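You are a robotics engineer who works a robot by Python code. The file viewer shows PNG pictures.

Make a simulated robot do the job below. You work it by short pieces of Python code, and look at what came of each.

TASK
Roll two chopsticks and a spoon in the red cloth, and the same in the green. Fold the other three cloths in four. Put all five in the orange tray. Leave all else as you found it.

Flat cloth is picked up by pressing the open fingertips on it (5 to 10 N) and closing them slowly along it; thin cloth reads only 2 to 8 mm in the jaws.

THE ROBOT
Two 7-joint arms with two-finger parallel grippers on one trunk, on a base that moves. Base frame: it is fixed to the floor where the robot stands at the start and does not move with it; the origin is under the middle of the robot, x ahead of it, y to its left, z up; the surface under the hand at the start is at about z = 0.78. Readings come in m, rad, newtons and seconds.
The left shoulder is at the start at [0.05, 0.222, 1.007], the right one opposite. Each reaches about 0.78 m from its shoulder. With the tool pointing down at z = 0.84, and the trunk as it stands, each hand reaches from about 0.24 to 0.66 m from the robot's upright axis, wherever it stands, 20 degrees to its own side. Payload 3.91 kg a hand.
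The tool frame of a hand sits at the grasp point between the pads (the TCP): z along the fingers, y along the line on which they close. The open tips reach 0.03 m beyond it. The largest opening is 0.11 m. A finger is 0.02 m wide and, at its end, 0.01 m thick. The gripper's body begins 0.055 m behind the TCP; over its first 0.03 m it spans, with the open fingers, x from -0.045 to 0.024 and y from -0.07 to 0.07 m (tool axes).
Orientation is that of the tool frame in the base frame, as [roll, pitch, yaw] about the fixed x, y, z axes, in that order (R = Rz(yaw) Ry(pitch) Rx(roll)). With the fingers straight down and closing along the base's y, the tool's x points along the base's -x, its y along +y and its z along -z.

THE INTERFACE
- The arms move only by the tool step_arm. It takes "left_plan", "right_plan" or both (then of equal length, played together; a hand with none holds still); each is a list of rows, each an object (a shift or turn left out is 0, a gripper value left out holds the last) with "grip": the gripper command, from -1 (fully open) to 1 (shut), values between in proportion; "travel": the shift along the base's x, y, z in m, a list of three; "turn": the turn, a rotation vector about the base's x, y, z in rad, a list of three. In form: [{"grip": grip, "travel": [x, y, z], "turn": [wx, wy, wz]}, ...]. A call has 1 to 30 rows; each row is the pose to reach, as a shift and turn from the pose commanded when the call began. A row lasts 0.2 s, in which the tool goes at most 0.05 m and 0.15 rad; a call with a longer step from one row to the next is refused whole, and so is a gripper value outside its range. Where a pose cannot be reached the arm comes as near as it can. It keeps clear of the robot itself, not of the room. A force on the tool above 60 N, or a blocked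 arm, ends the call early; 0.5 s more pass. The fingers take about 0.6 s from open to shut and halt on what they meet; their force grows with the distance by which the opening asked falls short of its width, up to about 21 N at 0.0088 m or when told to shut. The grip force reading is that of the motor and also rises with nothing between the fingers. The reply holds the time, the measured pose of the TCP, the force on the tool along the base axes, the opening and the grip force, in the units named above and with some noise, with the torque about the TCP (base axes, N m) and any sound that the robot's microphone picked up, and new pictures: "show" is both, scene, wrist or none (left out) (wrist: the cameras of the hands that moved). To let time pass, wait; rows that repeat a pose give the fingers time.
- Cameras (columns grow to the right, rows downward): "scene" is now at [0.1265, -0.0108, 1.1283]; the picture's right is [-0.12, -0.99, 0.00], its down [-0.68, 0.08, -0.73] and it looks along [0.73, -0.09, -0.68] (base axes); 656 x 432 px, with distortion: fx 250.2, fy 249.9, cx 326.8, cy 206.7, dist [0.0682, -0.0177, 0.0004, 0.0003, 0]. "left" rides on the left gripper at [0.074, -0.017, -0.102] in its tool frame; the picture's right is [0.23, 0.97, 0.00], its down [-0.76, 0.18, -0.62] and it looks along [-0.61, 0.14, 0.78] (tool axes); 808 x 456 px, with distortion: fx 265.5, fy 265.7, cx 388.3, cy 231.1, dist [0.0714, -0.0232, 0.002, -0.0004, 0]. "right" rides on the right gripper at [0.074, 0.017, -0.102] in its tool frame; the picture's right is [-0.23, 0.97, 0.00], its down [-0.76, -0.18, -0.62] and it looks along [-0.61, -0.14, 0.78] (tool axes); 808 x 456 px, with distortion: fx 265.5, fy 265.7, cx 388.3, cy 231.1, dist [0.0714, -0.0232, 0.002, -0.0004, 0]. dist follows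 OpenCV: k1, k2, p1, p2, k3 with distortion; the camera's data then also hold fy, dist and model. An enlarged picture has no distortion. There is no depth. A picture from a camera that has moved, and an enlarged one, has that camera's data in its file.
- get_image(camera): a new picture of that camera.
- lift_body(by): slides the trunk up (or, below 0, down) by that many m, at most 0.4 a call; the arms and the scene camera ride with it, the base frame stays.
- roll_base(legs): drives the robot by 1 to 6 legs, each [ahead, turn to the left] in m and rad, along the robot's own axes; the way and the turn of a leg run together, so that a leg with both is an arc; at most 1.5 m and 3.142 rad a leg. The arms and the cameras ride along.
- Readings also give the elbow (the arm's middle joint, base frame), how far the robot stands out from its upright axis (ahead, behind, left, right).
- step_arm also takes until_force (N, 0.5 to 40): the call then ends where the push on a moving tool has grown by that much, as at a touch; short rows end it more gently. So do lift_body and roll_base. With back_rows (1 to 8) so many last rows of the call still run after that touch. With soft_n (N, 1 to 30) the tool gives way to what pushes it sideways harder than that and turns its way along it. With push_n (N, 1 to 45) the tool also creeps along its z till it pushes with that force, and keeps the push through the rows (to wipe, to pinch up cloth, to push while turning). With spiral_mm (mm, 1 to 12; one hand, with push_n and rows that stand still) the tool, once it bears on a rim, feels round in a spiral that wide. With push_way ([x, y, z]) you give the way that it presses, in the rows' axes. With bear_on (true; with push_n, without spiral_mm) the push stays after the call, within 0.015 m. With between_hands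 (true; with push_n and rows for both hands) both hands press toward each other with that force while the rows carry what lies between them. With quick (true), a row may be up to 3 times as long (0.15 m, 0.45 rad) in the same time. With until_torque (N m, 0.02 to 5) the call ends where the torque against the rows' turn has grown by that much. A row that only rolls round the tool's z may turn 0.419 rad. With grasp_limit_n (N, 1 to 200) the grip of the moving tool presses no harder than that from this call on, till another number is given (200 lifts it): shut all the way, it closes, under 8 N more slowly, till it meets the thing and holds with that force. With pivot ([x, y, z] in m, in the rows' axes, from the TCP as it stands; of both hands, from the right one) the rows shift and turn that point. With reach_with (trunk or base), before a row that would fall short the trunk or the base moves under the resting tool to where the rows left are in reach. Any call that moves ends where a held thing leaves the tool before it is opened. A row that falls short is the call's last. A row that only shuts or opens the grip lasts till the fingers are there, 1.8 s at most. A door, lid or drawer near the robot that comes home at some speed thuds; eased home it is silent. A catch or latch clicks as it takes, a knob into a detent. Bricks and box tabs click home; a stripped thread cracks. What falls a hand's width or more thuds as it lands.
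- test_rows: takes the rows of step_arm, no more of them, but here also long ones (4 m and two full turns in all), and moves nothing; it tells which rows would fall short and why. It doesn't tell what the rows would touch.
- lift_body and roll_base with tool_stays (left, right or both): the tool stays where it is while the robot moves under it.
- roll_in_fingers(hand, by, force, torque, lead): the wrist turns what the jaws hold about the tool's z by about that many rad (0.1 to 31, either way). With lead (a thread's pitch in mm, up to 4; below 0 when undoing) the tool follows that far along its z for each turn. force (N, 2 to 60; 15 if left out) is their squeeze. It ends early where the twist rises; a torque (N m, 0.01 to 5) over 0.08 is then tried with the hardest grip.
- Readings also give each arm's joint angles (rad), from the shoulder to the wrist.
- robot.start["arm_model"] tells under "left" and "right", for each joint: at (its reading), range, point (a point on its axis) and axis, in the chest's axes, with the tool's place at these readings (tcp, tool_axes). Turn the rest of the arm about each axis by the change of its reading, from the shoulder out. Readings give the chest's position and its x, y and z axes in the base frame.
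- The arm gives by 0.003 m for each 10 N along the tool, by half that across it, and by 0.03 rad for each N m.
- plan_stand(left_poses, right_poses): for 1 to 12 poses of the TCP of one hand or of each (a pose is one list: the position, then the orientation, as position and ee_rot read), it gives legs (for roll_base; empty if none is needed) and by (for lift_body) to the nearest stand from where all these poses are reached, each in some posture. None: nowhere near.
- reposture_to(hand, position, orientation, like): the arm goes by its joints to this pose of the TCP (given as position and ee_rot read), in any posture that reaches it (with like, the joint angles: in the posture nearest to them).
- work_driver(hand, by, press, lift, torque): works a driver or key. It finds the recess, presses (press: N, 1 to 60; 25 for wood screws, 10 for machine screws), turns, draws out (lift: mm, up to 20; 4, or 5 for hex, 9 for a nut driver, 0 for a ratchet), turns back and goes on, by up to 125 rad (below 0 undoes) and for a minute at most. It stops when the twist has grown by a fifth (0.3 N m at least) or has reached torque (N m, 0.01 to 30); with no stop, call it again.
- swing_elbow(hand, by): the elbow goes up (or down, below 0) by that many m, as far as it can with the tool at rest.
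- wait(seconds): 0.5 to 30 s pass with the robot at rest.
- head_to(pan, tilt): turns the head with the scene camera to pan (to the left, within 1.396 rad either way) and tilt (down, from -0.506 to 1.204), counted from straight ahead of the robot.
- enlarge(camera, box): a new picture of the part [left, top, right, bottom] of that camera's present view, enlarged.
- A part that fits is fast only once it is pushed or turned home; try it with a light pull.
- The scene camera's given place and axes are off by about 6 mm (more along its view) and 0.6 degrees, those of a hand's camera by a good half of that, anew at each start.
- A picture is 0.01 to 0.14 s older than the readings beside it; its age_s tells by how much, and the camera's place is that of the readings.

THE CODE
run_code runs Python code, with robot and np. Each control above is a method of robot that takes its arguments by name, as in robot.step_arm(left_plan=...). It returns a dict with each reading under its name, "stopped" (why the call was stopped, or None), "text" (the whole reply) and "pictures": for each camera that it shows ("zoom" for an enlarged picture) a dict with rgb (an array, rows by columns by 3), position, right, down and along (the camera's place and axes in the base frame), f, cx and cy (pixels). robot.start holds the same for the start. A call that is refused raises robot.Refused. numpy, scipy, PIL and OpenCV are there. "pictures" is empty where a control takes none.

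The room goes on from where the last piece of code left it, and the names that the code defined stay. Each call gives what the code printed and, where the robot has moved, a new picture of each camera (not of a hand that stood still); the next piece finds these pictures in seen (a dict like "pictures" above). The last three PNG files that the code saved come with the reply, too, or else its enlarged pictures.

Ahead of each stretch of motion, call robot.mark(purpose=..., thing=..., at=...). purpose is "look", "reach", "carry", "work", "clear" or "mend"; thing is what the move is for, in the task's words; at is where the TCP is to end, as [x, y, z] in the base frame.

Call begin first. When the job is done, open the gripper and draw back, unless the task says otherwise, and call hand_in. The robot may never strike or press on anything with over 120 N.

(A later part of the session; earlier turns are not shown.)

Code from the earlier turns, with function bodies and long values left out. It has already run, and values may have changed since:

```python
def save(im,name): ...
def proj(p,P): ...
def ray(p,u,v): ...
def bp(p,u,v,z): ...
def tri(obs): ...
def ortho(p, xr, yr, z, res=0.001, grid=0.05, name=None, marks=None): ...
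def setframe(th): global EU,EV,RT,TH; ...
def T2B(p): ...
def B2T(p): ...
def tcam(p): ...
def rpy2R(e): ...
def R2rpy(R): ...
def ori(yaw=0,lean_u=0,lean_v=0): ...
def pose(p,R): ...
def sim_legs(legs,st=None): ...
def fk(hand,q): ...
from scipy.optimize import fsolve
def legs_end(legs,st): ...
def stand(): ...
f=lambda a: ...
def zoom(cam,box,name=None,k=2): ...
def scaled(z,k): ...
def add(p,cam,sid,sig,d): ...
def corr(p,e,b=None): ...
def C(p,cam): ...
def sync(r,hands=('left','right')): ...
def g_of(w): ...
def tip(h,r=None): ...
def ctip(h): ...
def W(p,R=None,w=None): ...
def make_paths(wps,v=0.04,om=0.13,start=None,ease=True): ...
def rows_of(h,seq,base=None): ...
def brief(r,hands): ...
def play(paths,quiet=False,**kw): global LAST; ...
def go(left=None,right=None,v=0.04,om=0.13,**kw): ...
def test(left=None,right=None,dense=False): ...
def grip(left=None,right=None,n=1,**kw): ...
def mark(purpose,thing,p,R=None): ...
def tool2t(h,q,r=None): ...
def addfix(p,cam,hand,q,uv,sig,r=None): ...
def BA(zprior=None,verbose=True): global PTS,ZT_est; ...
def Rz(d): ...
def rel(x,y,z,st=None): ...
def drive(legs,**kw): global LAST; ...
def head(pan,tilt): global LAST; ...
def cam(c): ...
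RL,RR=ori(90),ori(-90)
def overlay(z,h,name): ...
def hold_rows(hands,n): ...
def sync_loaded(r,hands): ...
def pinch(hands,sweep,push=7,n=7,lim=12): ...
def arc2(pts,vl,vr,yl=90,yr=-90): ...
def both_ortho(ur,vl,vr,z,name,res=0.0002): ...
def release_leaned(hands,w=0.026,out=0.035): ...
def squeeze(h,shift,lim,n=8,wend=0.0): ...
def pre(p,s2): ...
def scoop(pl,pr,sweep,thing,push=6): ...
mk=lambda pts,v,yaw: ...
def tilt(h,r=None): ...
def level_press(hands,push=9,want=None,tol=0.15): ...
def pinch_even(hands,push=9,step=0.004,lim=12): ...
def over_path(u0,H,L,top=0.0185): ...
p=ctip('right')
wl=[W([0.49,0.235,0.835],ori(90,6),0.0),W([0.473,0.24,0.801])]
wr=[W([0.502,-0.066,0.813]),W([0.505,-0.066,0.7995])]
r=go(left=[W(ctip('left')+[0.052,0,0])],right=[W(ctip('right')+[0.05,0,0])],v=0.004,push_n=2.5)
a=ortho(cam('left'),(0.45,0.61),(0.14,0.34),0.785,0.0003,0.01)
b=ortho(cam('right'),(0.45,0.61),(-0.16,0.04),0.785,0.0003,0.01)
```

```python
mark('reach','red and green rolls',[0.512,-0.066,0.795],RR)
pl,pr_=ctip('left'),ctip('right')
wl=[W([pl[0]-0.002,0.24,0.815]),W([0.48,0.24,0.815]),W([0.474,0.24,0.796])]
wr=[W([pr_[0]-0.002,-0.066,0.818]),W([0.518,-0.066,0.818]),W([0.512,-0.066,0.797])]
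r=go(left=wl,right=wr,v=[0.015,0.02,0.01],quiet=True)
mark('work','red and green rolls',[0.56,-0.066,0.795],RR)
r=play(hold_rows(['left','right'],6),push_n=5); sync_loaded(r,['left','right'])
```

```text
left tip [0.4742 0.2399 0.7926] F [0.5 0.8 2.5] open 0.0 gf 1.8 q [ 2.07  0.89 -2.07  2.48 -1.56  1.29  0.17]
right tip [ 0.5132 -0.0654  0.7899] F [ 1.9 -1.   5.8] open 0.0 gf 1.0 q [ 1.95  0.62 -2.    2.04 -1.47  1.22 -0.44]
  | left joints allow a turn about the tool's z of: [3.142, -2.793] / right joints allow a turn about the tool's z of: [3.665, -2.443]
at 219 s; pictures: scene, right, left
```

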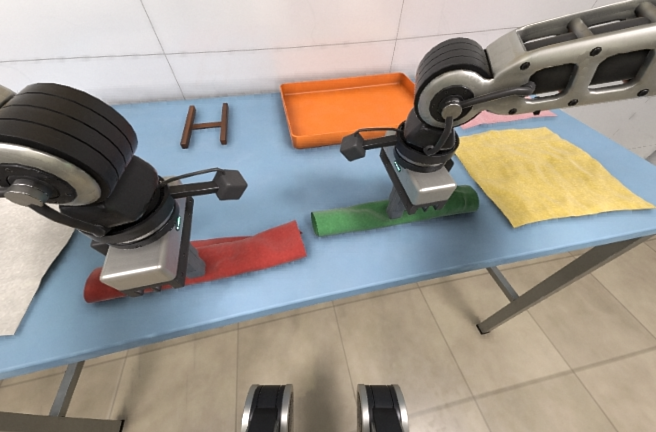

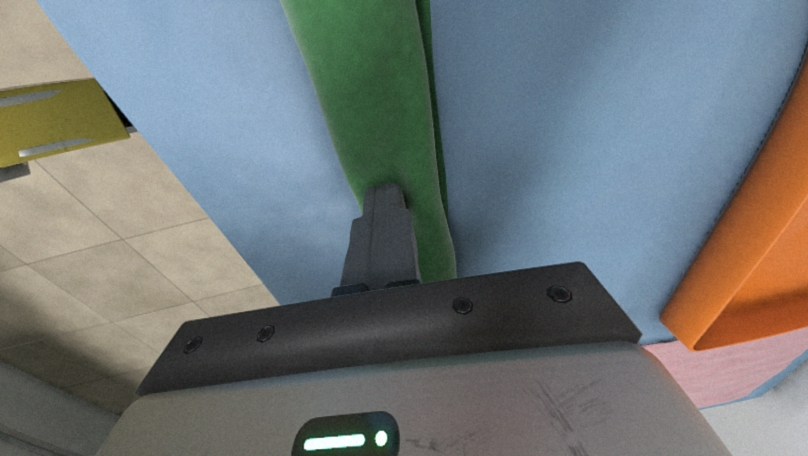

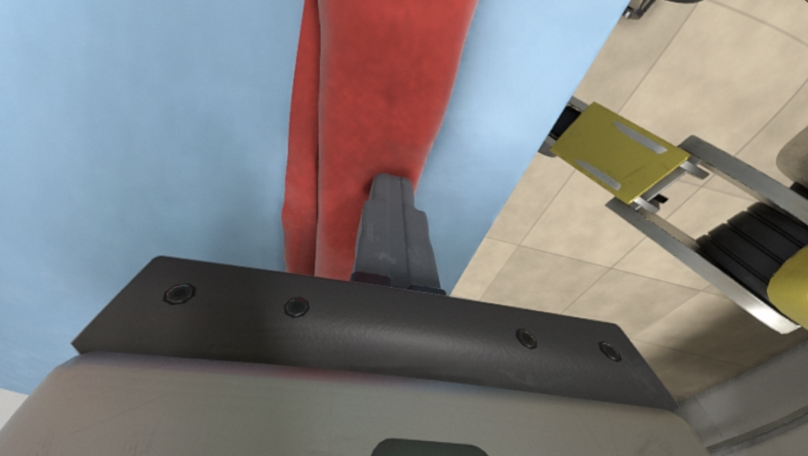

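```python
r=go(left=[W(ctip('left')+[0.03,0,0])],right=[W(ctip('right')+[0.025,0,0.001])],v=0.003,push_n=4); sync_loaded(r,['left','right'])
a=ortho(cam('left'),(0.45,0.61),(0.14,0.34),0.785,0.0003,0.01);b=ortho(cam('right'),(0.45,0.61),(-0.16,0.04),0.785,0.0003,0.01);save(np.hstack([a,b]),'o2.png')
```

```text
left tip [0.5041 0.2398 0.7919] F [-1.   0.3  3.3] open 0.0 gf 1.7 q [ 2.05  0.9  -2.07  2.38 -1.55  1.29  0.06]
right tip [ 0.5376 -0.0658  0.7901] F [1.3 0.5 3.1] open 0.0 gf 0.7 q [ 1.92  0.58 -1.98  1.93 -1.45  1.23 -0.51]
  | left joints allow a turn about the tool's z of: [2.967, -2.967] / right joints allow a turn about the tool's z of: [3.665, -2.443]
at 222 s; pictures: scene, right, left, o2.png
```

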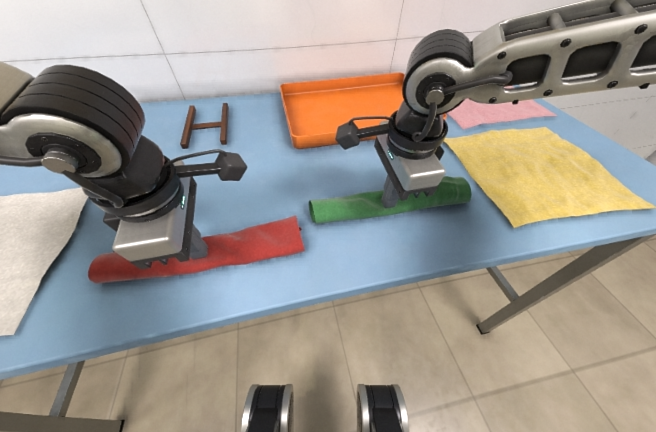

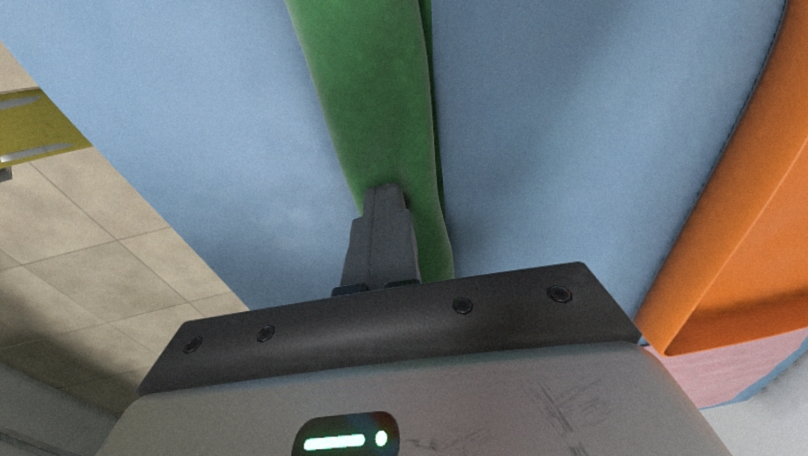

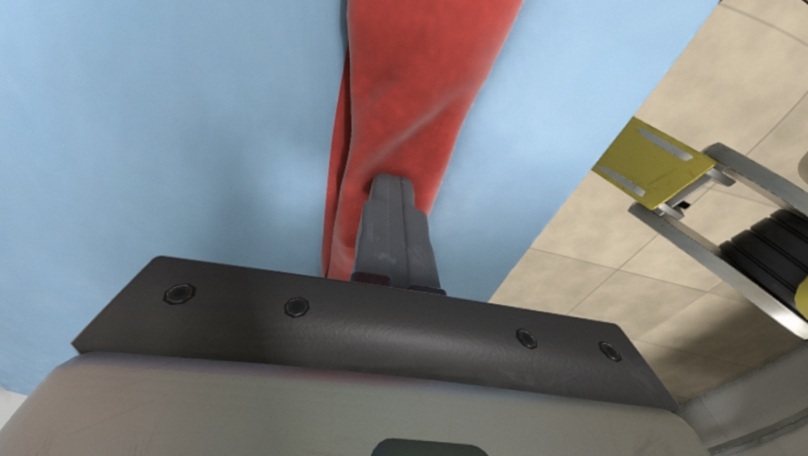

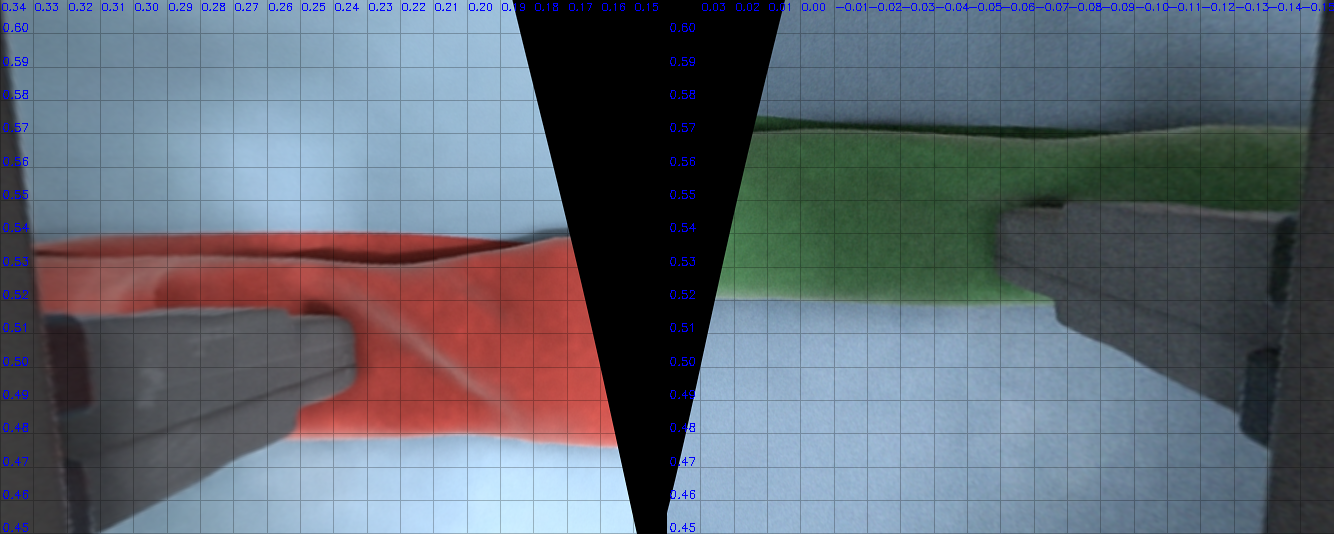

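```python
pl,pr_=tip('left'),tip('right')
wl=[W([pl[0]+0.004,0.24,0.7915]),W([pl[0]+0.028,0.24,0.7912])]
wr=[W([pr_[0]+0.002,-0.066,0.7935]),W([pr_[0]+0.03,-0.066,0.7935])]
r=go(left=wl,right=wr,v=[0.002,0.003])
a=ortho(cam('left'),(0.45,0.61),(0.14,0.34),0.785,0.0003,0.01);b=ortho(cam('right'),(0.48,0.64),(-0.16,0.04),0.785,0.0003,0.01);save(np.hstack([a,b]),'o2.png')
ze=zoom('scene',[60,150,520,320],'z3.png',2)
```

```text
left tip [0.5325 0.2403 0.7906] F [-0.7  0.8  1.6] open 0.0 gf 1.6 q [ 2.03  0.9  -2.07  2.28 -1.54  1.29 -0.03]
right tip [ 0.568  -0.0659  0.7934] F [ 1.4 -1.1  1.5] open 0.0 gf 1.2 q [ 1.9   0.53 -1.96  1.79 -1.42  1.25 -0.59]
  | left joints allow a turn about the tool's z of: [2.967, -2.967] / right joints allow a turn about the tool's z of: [3.84, -2.443]
at 225 s; pictures: scene, right, left, o2.png, z3.png
```

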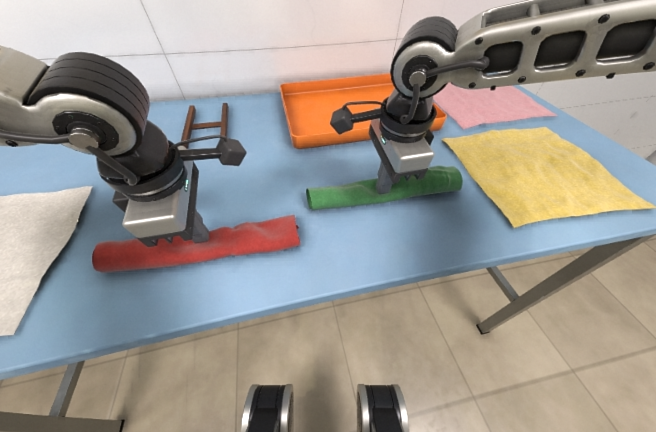

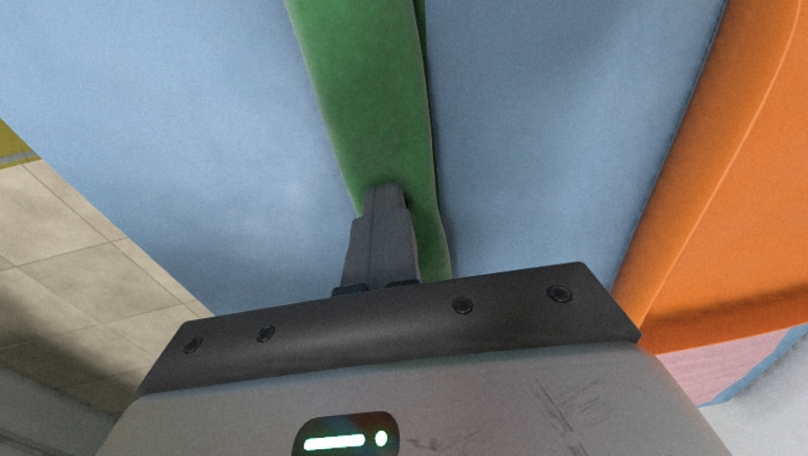

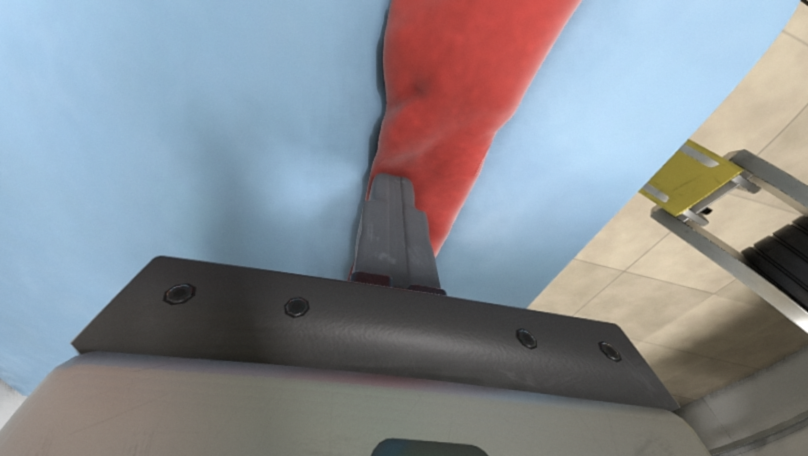

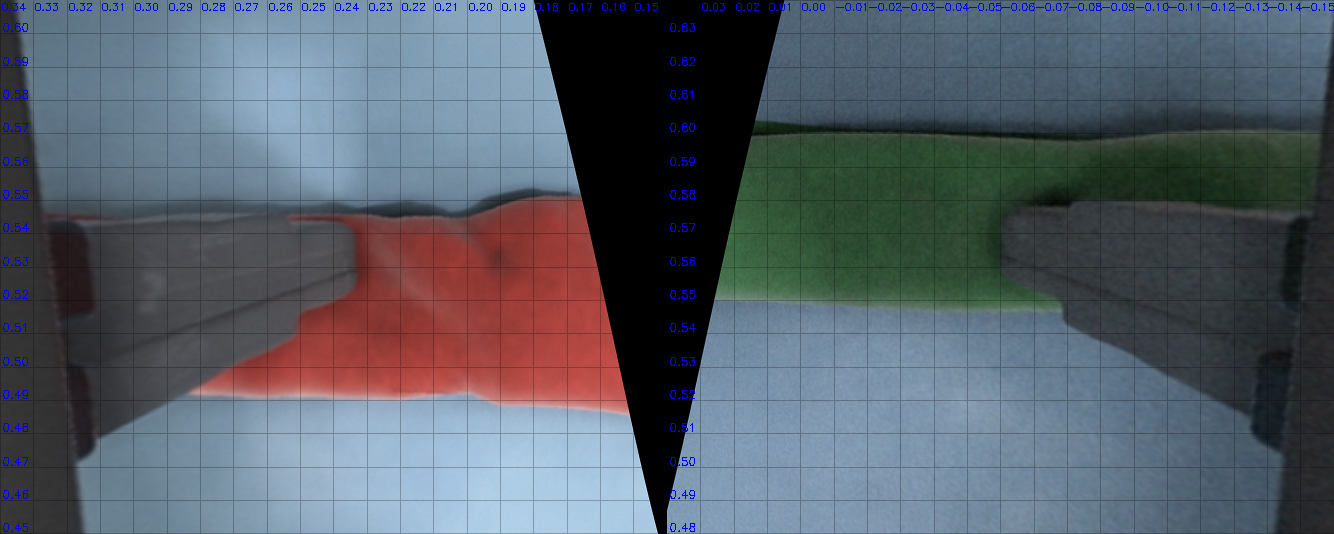

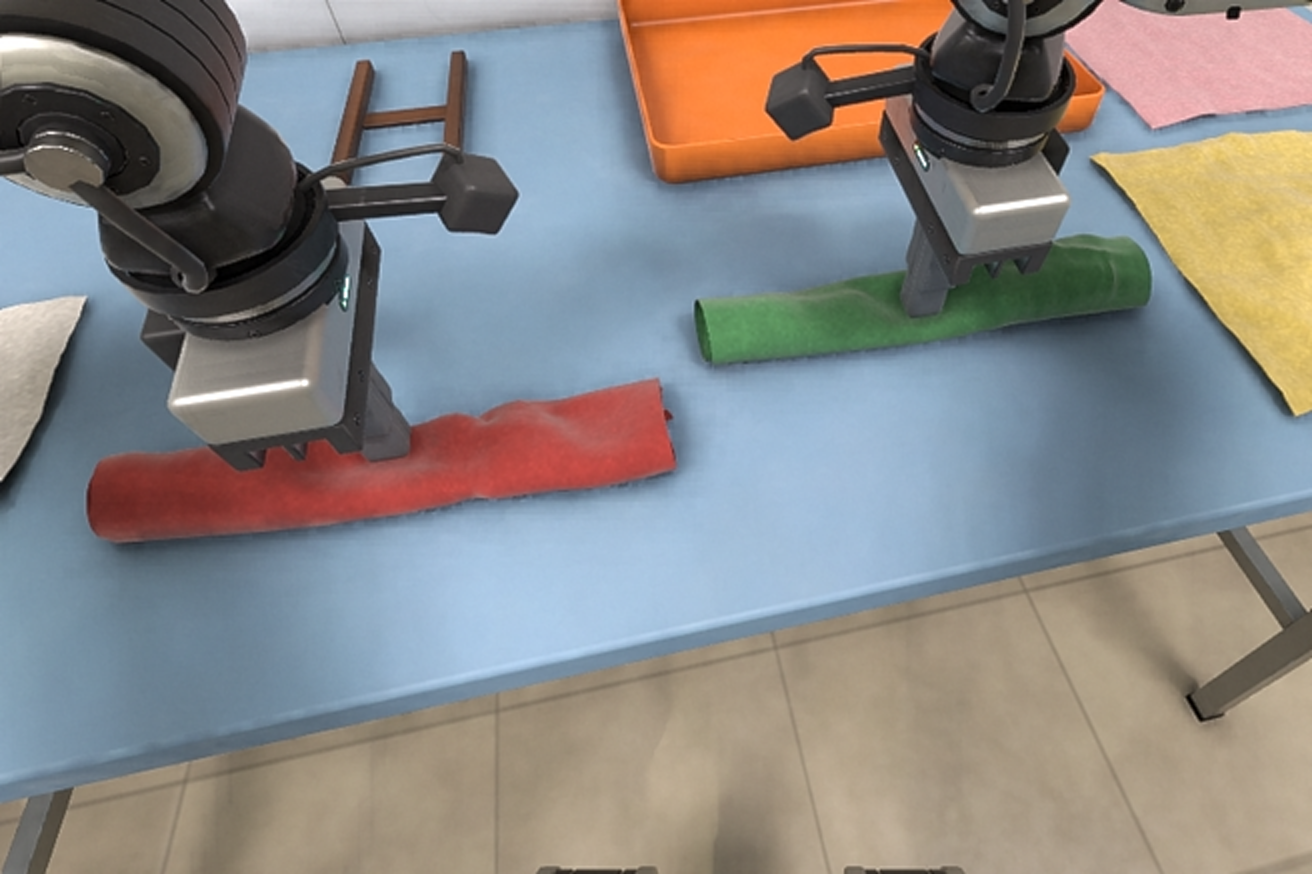

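```python
LEGS_XY=[(0.426,0.766),(0.43,-0.579)]
def clearance(legs,st):
    """smallest gaps (trunk to table edge, wheels to table legs) along a drive"""
    g1=g2=9; s=np.array(st,float)
    for a,t in legs:
        for k in np.linspace(0,1,25):
            u,v,h=legs_end([[a*k,t*k]],s); c,sn=np.cos(h),np.sin(h)
            for x,y in ((0.112,0.14),(0.112,-0.14),(-0.112,0.14),(-0.112,-0.14)): g1=min(g1,0.40-(u+x*c-y*sn))
            for lx,ly in LEGS_XY:
                x=(lx-u)*c+(ly-v)*sn; y=-(lx-u)*sn+(ly-v)*c
                g2=min(g2,np.hypot(max(abs(x)-0.30,0),max(abs(y)-0.24,0))-0.02)
        s=legs_end([[a,t]],s)
    return round(g1,3),round(g2,3)
st=stand(); goal=np.array([0.175,0.31,0.33])
def three(st,goal,a1,a3,hs):
    def L(x): return [[a1,x[0]],[x[1],0.0],[a3,goal[2]-st[2]-x[0]]]
    x=fsolve(lambda x:(legs_end(L(x),st)-goal)[:2],[hs-st[2],0.2]); return L(x)
legs=three(st,goal,0.02,0.03,1.5); print(np.round(legs,3),sim_legs(legs),clearance(legs,st))
dh=np.degrees(st[2]-goal[2])
wl=[W(ctip('left')+[0,0,0.035]),W(pre([0.66,0.665,0.86],goal),Rz(dh)@RL,0.03)]
wr=[W(ctip('right')+[0,0,0.035]),W(pre([0.66,0.45,0.86],goal),Rz(dh)@RR,0.03)]
print(wl[-1][0],wr[-1][0]); ok=test(left=wl,right=wr)
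```

```text
[[ 0.02   1.816]
 [ 0.146  0.   ]
 [ 0.03  -1.272]] [(np.float64(0.164), np.float64(0.141), np.float64(1.602)), (np.float64(0.159), np.float64(0.287), np.float64(1.602)), (np.float64(0.175), np.float64(0.31), np.float64(0.33))] (np.float64(0.056), np.float64(0.117))
[0.74907055 0.18256563 0.86      ] [ 0.63779457 -0.00139811  0.86      ]
every row is in reach
at 225 s; pictures: scene
```

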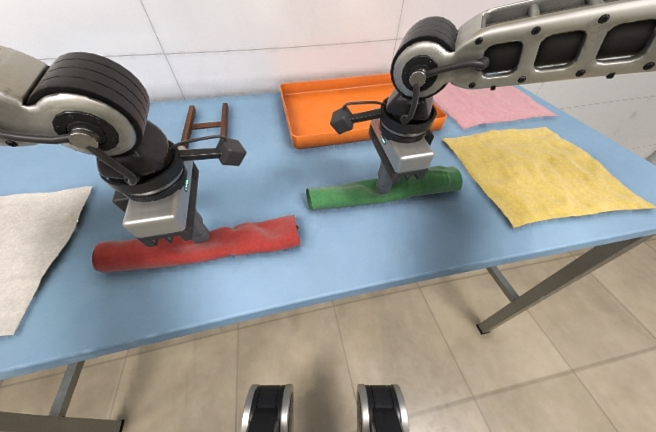

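```python
mark('clear','red and green rolls',wr[-1][0],wr[-1][1])
r=go(left=wl,right=wr,v=[0.015,0.04],quiet=True)
ze=zoom('scene',[60,150,520,320],'z3.png',2)
mark('reach','white cloth',[0.68,0.462,0.783],RR)
r=drive(legs); brief(r,['left','right'])
ortho(cam('scene'),(0.40,0.74),(0.40,0.76),0.783,0.0005,0.02,'o2.png')
```

```text
stand [0.182 0.315 0.321] stopped None
left tip [0.6718 0.6666 0.8594] F [ 0.6 -0.8  0.3] open 0.0286 gf 0.0 q [ 1.86  0.4  -1.89  1.02 -1.24  1.55 -1.33]
right tip [0.6716 0.4515 0.8591] F [2.9 1.1 2.9] open 0.0283 gf 0.2 q [ 1.93  0.16 -1.89  1.23 -1.15  1.46 -0.26]
at 236 s; pictures: scene, right, left, z3.png, o2.png
```

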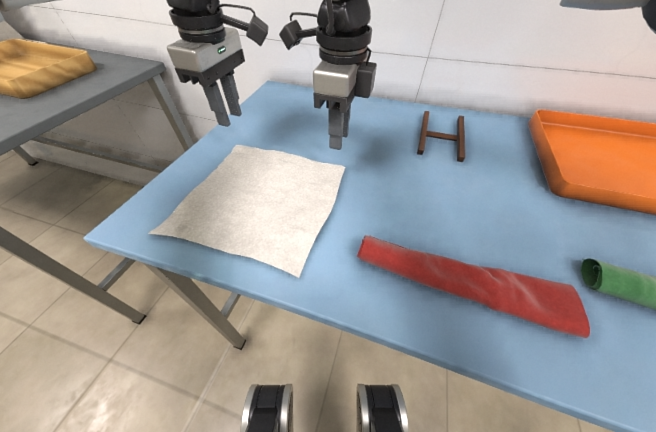

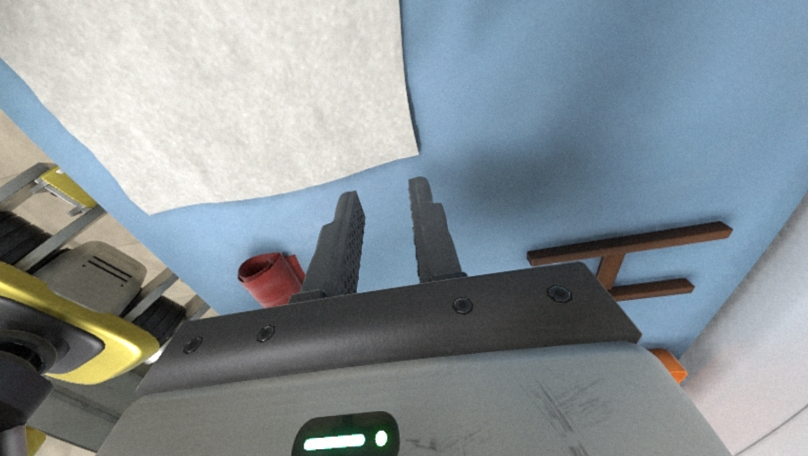

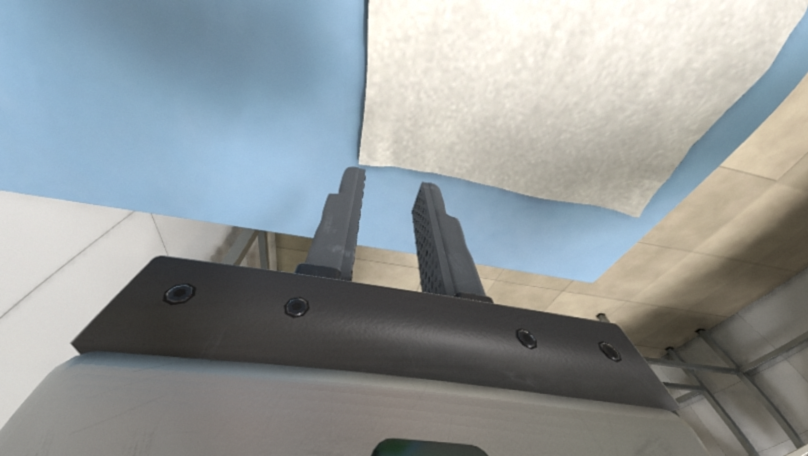

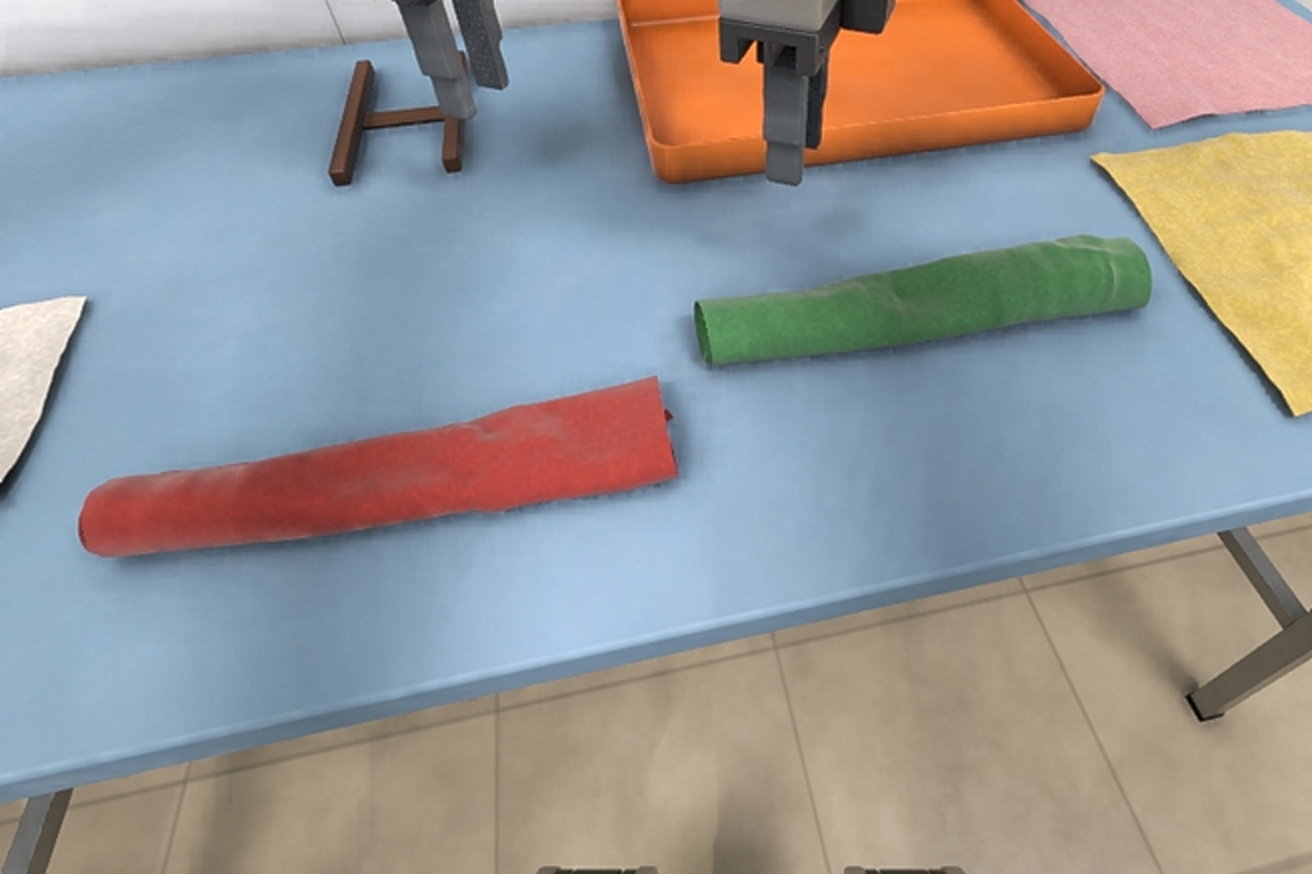

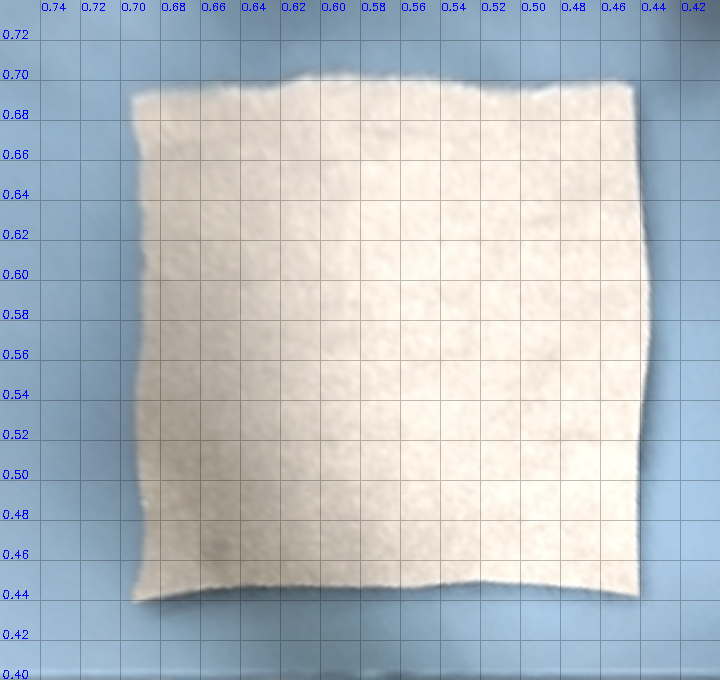

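```python
z_=zoom('scene',[570,245,640,305],'z1.png',1.2)
z_=zoom('right',[220,235,330,315],'z2.png',1.0)
both_ortho((0.63,0.73),(0.59,0.72),(0.41,0.54),0.783,'o1.png')
```

```text
at 236 s; pictures: z1.png, z2.png, o1.png
```

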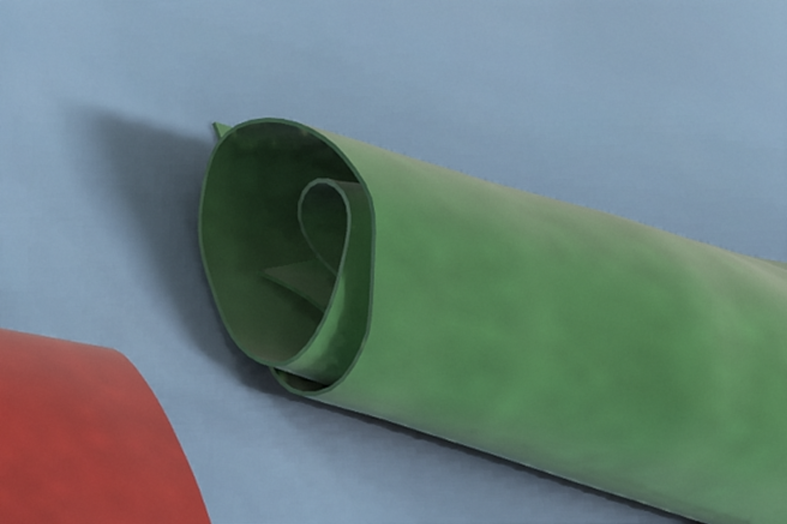

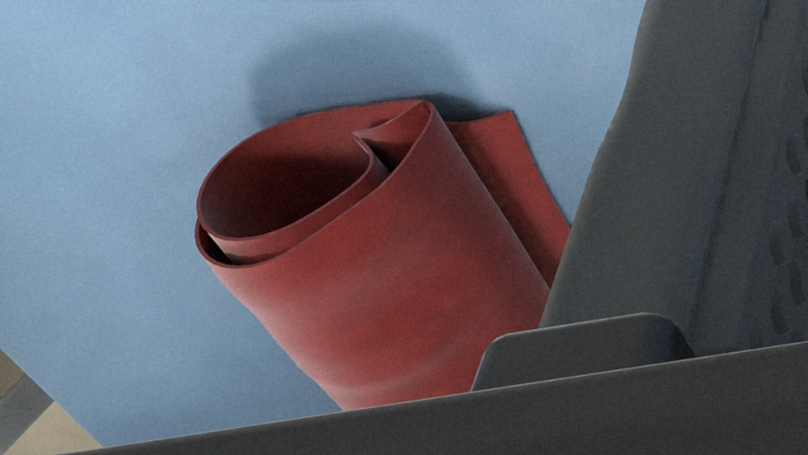

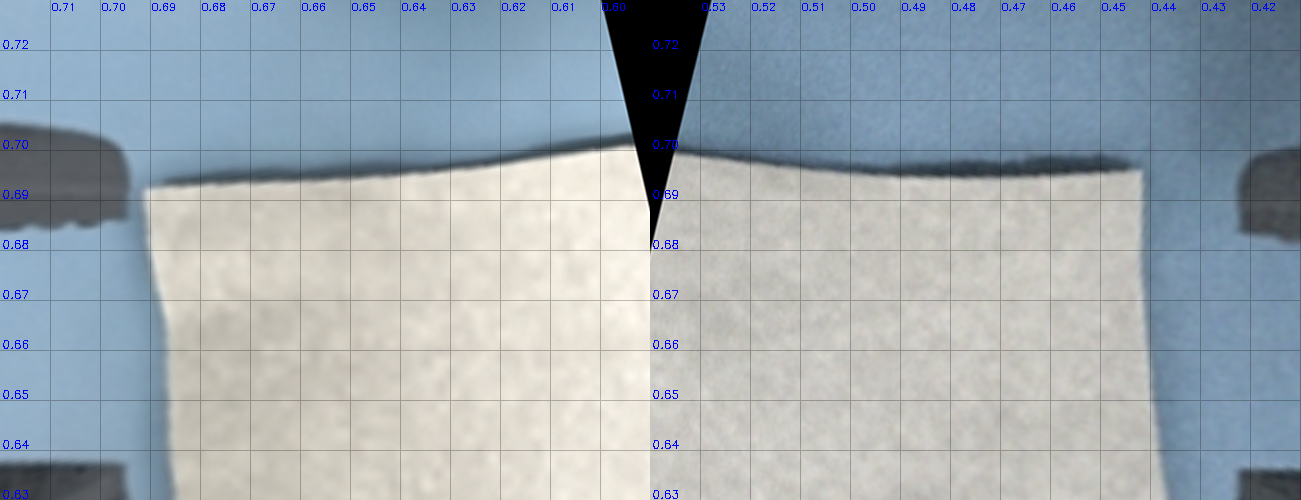

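```python
for lv in (-45,-40,-35,-30):
    Rv=ori(-90,0,lv)
    print(lv)
    if test(right=[W([0.505,0.40,0.825],Rv),W([0.555,0.11,0.825],Rv)]): break
```

```text
-45
every row is in reach
at 236 s; pictures: scene
```

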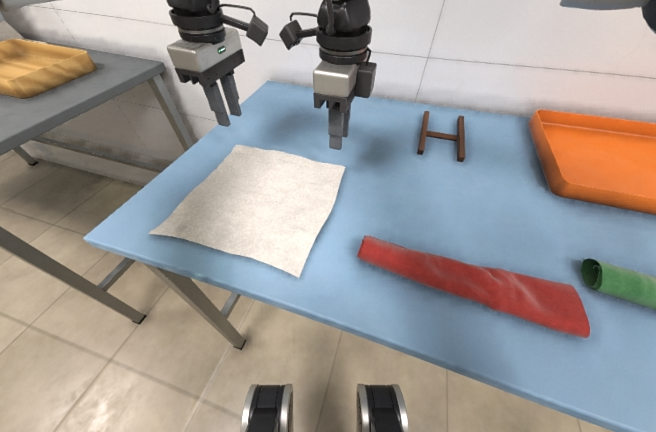

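```python
Rv=ori(-90,0,-45)
mark('look','red and green rolls',[0.558,0.10,0.83],Rv)
r=go(right=[W([0.49,0.39,0.825],Rv,0.07)],v=0.04)
def zoom_at(c,P,half,name,k=1.4,gain=None):
    p=cam(c); uv=proj(p,np.array(P,float)); H,Wd=p['rgb'].shape[:2]
    hx=half*Wd/H
    x0=int(np.clip(uv[0]-hx,0,Wd-2*hx));y0=int(np.clip(uv[1]-half,0,H-2*half))
    z=zoom(c,[x0,y0,x0+int(2*hx),y0+2*half],None,k); im=z['rgb'].astype(float)
    if gain: im=255*(im/255)**gain
    save(np.clip(im,0,255),name); return z
z_=zoom_at('right',[0.507,0.375,0.797],45,'z1.png',gain=0.55)
r=go(right=[W([0.53,0.25,0.845]),W([0.558,0.09,0.828])],v=0.04)
z_=zoom_at('right',[0.575,0.065,0.797],45,'z2.png',gain=0.55)
```

```text
right tip [0.4898 0.3896 0.8251] F [-0.3  0.3 -1.5] open 0.0706 gf 0.0 q [ 1.94 -0.23 -2.04  1.45 -0.93  1.88  0.21]
  | right joints allow a turn about the tool's z of: [1.222, -3.316]
right tip [0.5574 0.0899 0.8281] F [-0.2  0.4  0. ] open 0.0706 gf 0.1 q [ 2.22  0.74 -2.4   2.26 -1.39  1.8   0.02]
  | right joints allow a turn about the tool's z of: [2.967, -2.967]
at 241 s; pictures: scene, right, z1.png, z2.png
```

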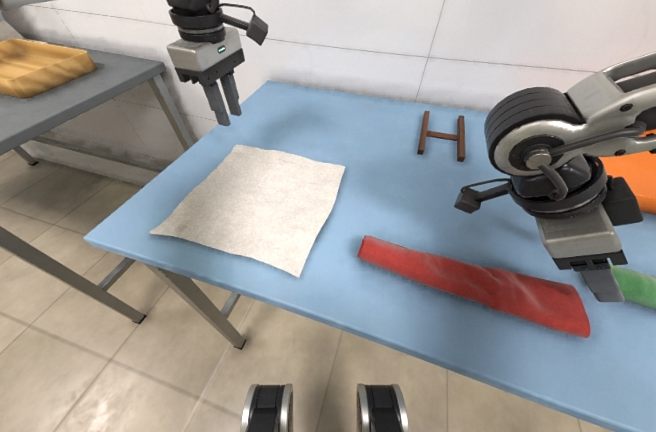

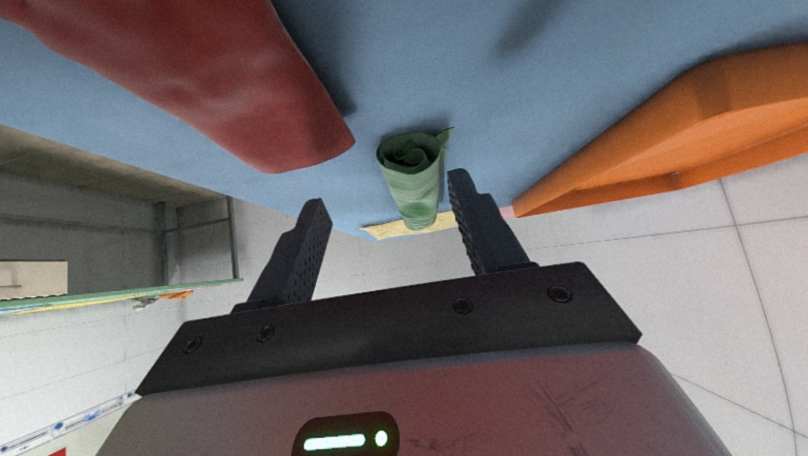

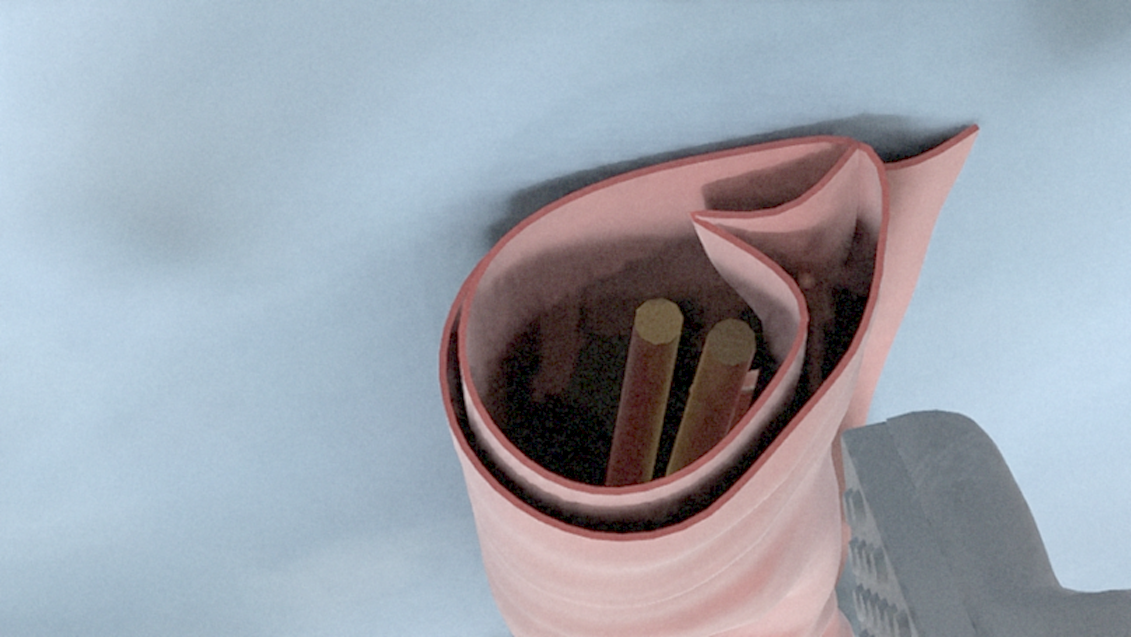

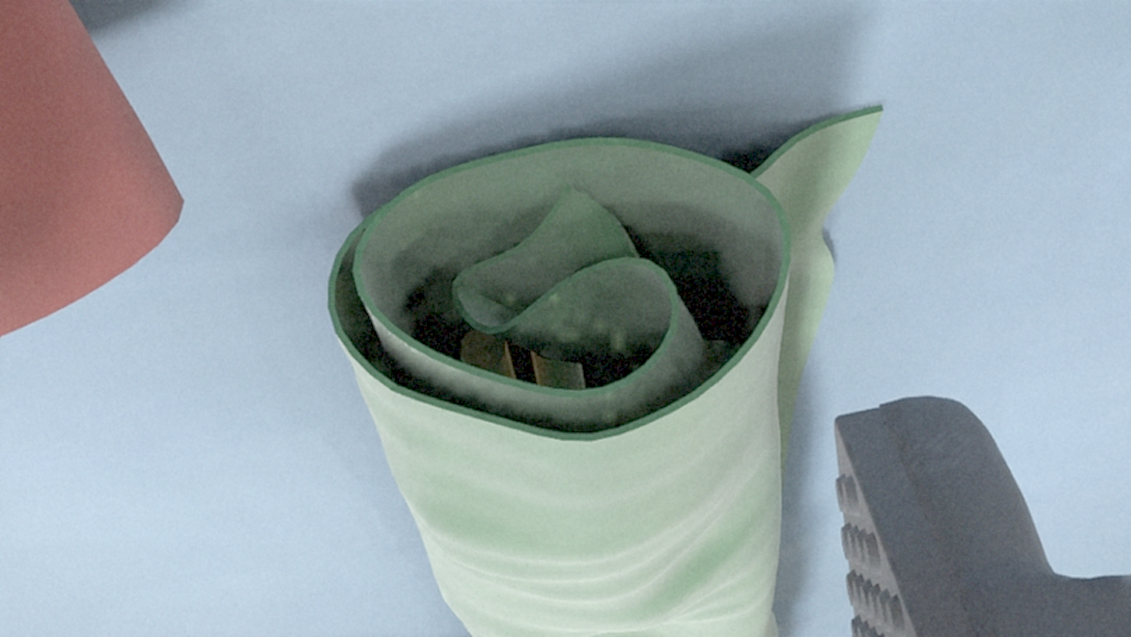

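```python
mark('reach','far edge of the white cloth',[0.673,0.463,0.783],RR)
wl=[W(ctip('left')),W([0.672,0.670,0.82],RL,0.032),W([0.672,0.670,0.792])]
wr=[W([0.62,0.27,0.86],ori(-90,0,-20),0.045),W([0.673,0.455,0.82],RR,0.032),W([0.673,0.461,0.792])]
if test(left=wl,right=wr):
    r=go(left=wl,right=wr,v=[0.045,0.04,0.015],quiet=True)
    r=go(left=[W([0.672,0.670,0.7825])],right=[W([0.673,0.461,0.7825])],v=0.008,quiet=True)
    mark('work','far edge of the white cloth',[0.673,0.461,0.782],RR)
    r=play(hold_rows(['left','right'],4),push_n=8); sync_loaded(r,['left','right']); print(tilt('left'),tilt('right'))
    r=pinch_even(['left','right'],8)
    zl=zoom('left',[290,80,490,250],'z1.png',1.0); zr=zoom('right',[290,80,490,250],'z2.png',1.0)
    ortho(cam('scene'),(0.40,0.74),(0.40,0.76),0.783,0.0005,0.02,'o2.png')
```

```text
every row is in reach
left tip [0.6721 0.67   0.7813] F [-1.4  1.   7.2] open 0.0316 gf 0.1 q [ 1.73  0.41 -1.92  1.05 -1.31  1.4  -1.31]
right tip [0.6724 0.4604 0.7812] F [ 0.9 -1.   8.3] open 0.0314 gf 0.1 q [ 1.81  0.12 -1.98  1.21 -1.21  1.31 -0.26]
  | left joints allow a turn about the tool's z of: [1.571, -4.363] / right joints allow a turn about the tool's z of: [3.491, -2.793]
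[0.09 0.29] [0.09 0.11]
left tip [0.672  0.6693 0.7813] F [-0.1 -0.3  7.5] open 0.0 gf 11.6 q [ 1.73  0.42 -1.92  1.06 -1.31  1.4  -1.3 ]
right tip [0.6715 0.4608 0.7813] F [1.4 1.4 7.4] open 0.0109 gf 11.7 q [ 1.81  0.13 -1.98  1.23 -1.21  1.3  -0.24]
  | left joints allow a turn about the tool's z of: [1.571, -4.363] / right joints allow a turn about the tool's z of: [3.491, -2.793]
at 250 s; pictures: scene, right, left, z1.png, z2.png, o2.png
```

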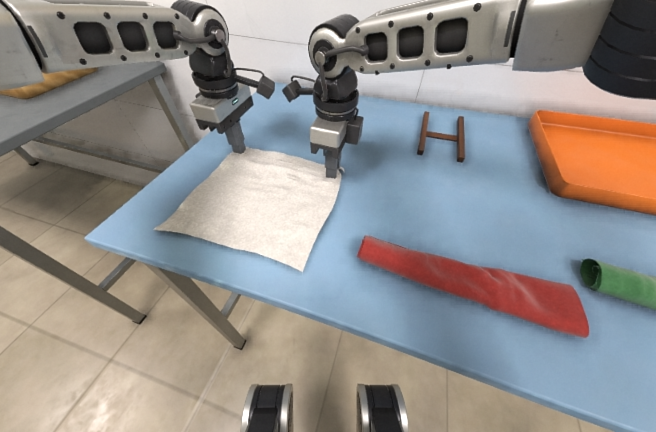

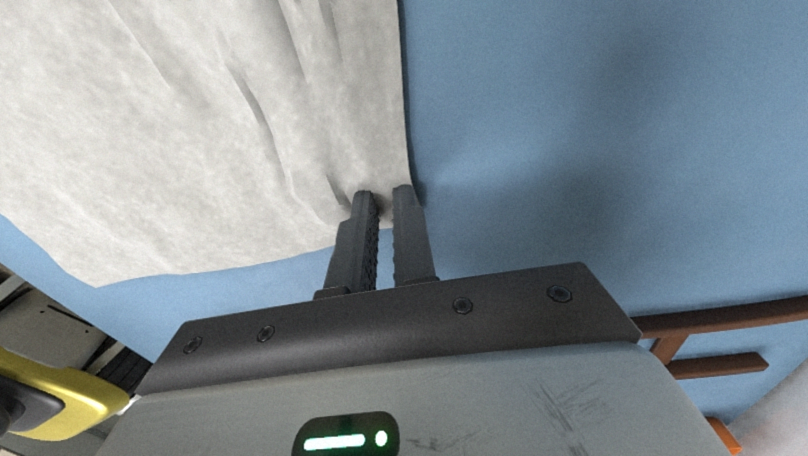

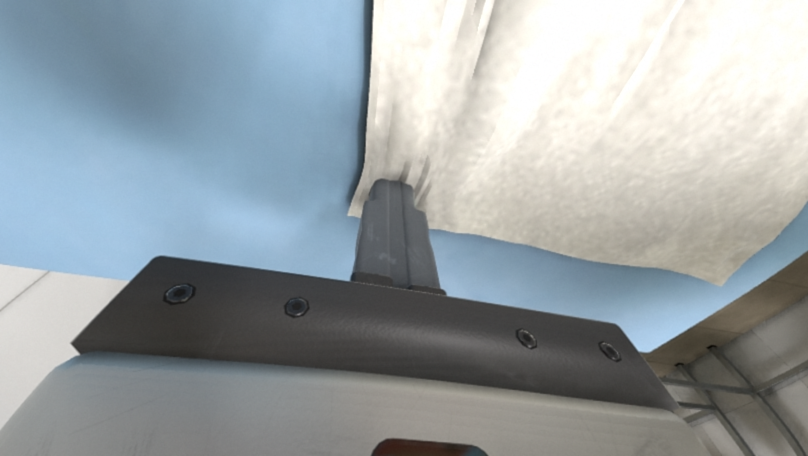

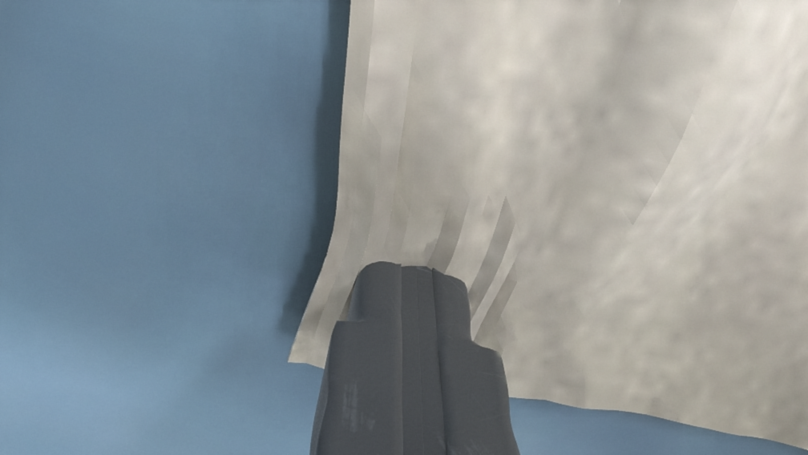

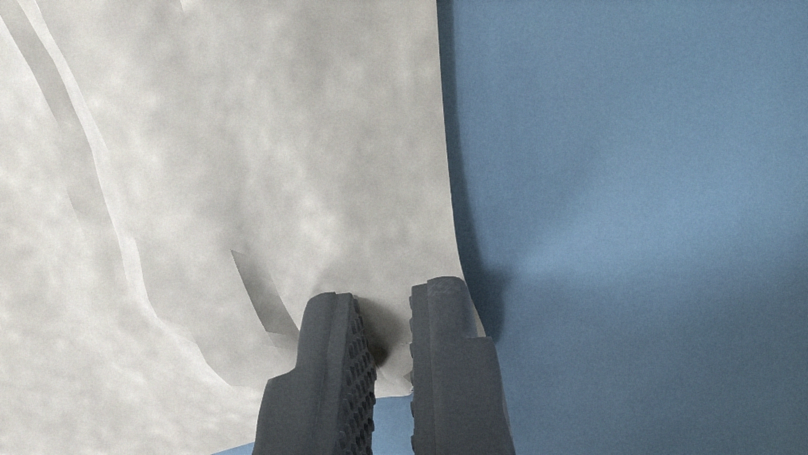

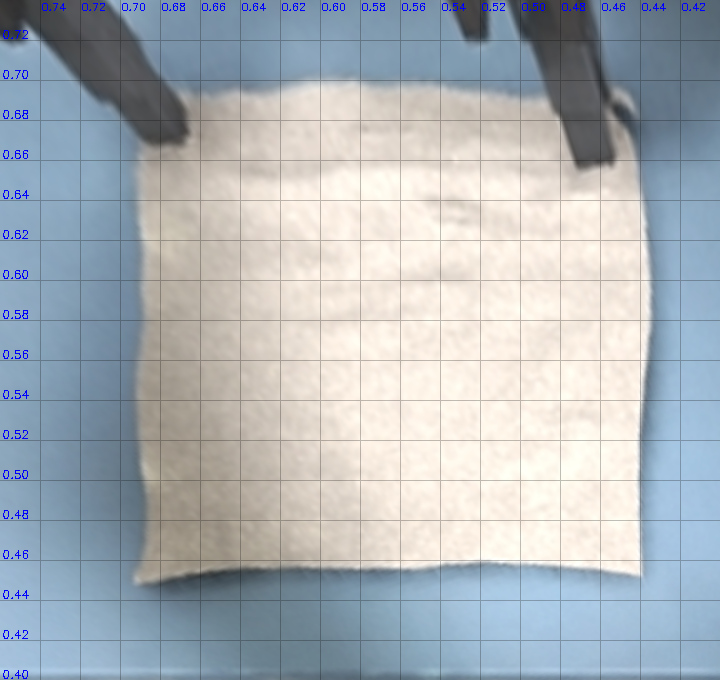

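```python
mark('mend','far edge of the white cloth',[0.675,0.461,0.783],RR)
r=go(left=[W([0.672,0.670,0.788]),W([0.678,0.670,0.80],RL,0.046)],right=[W([0.672,0.461,0.788],None,0.012),W([0.678,0.461,0.80],RR,0.046)],v=[0.006,0.005])
zl=zoom('left',[290,80,490,250],'z1.png',1.0); zr=zoom('right',[290,80,490,250],'z2.png',1.0)
both_ortho((0.63,0.73),(0.59,0.72),(0.41,0.54),0.7815,'o1.png')
```

```text
left tip [0.6776 0.6704 0.7976] F [-0.1  1.3 -0.7] open 0.0459 gf 0.0 q [ 1.74  0.39 -1.9   1.   -1.29  1.44 -1.32]
right tip [0.6781 0.4605 0.7986] F [0.8 0.1 0.3] open 0.0462 gf 0.1 q [ 1.83  0.11 -1.96  1.17 -1.18  1.36 -0.29]
  | left joints allow a turn about the tool's z of: [1.571, -4.363] / right joints allow a turn about the tool's z of: [3.491, -2.618]
at 251 s; pictures: scene, right, left, z1.png, z2.png, o1.png
```

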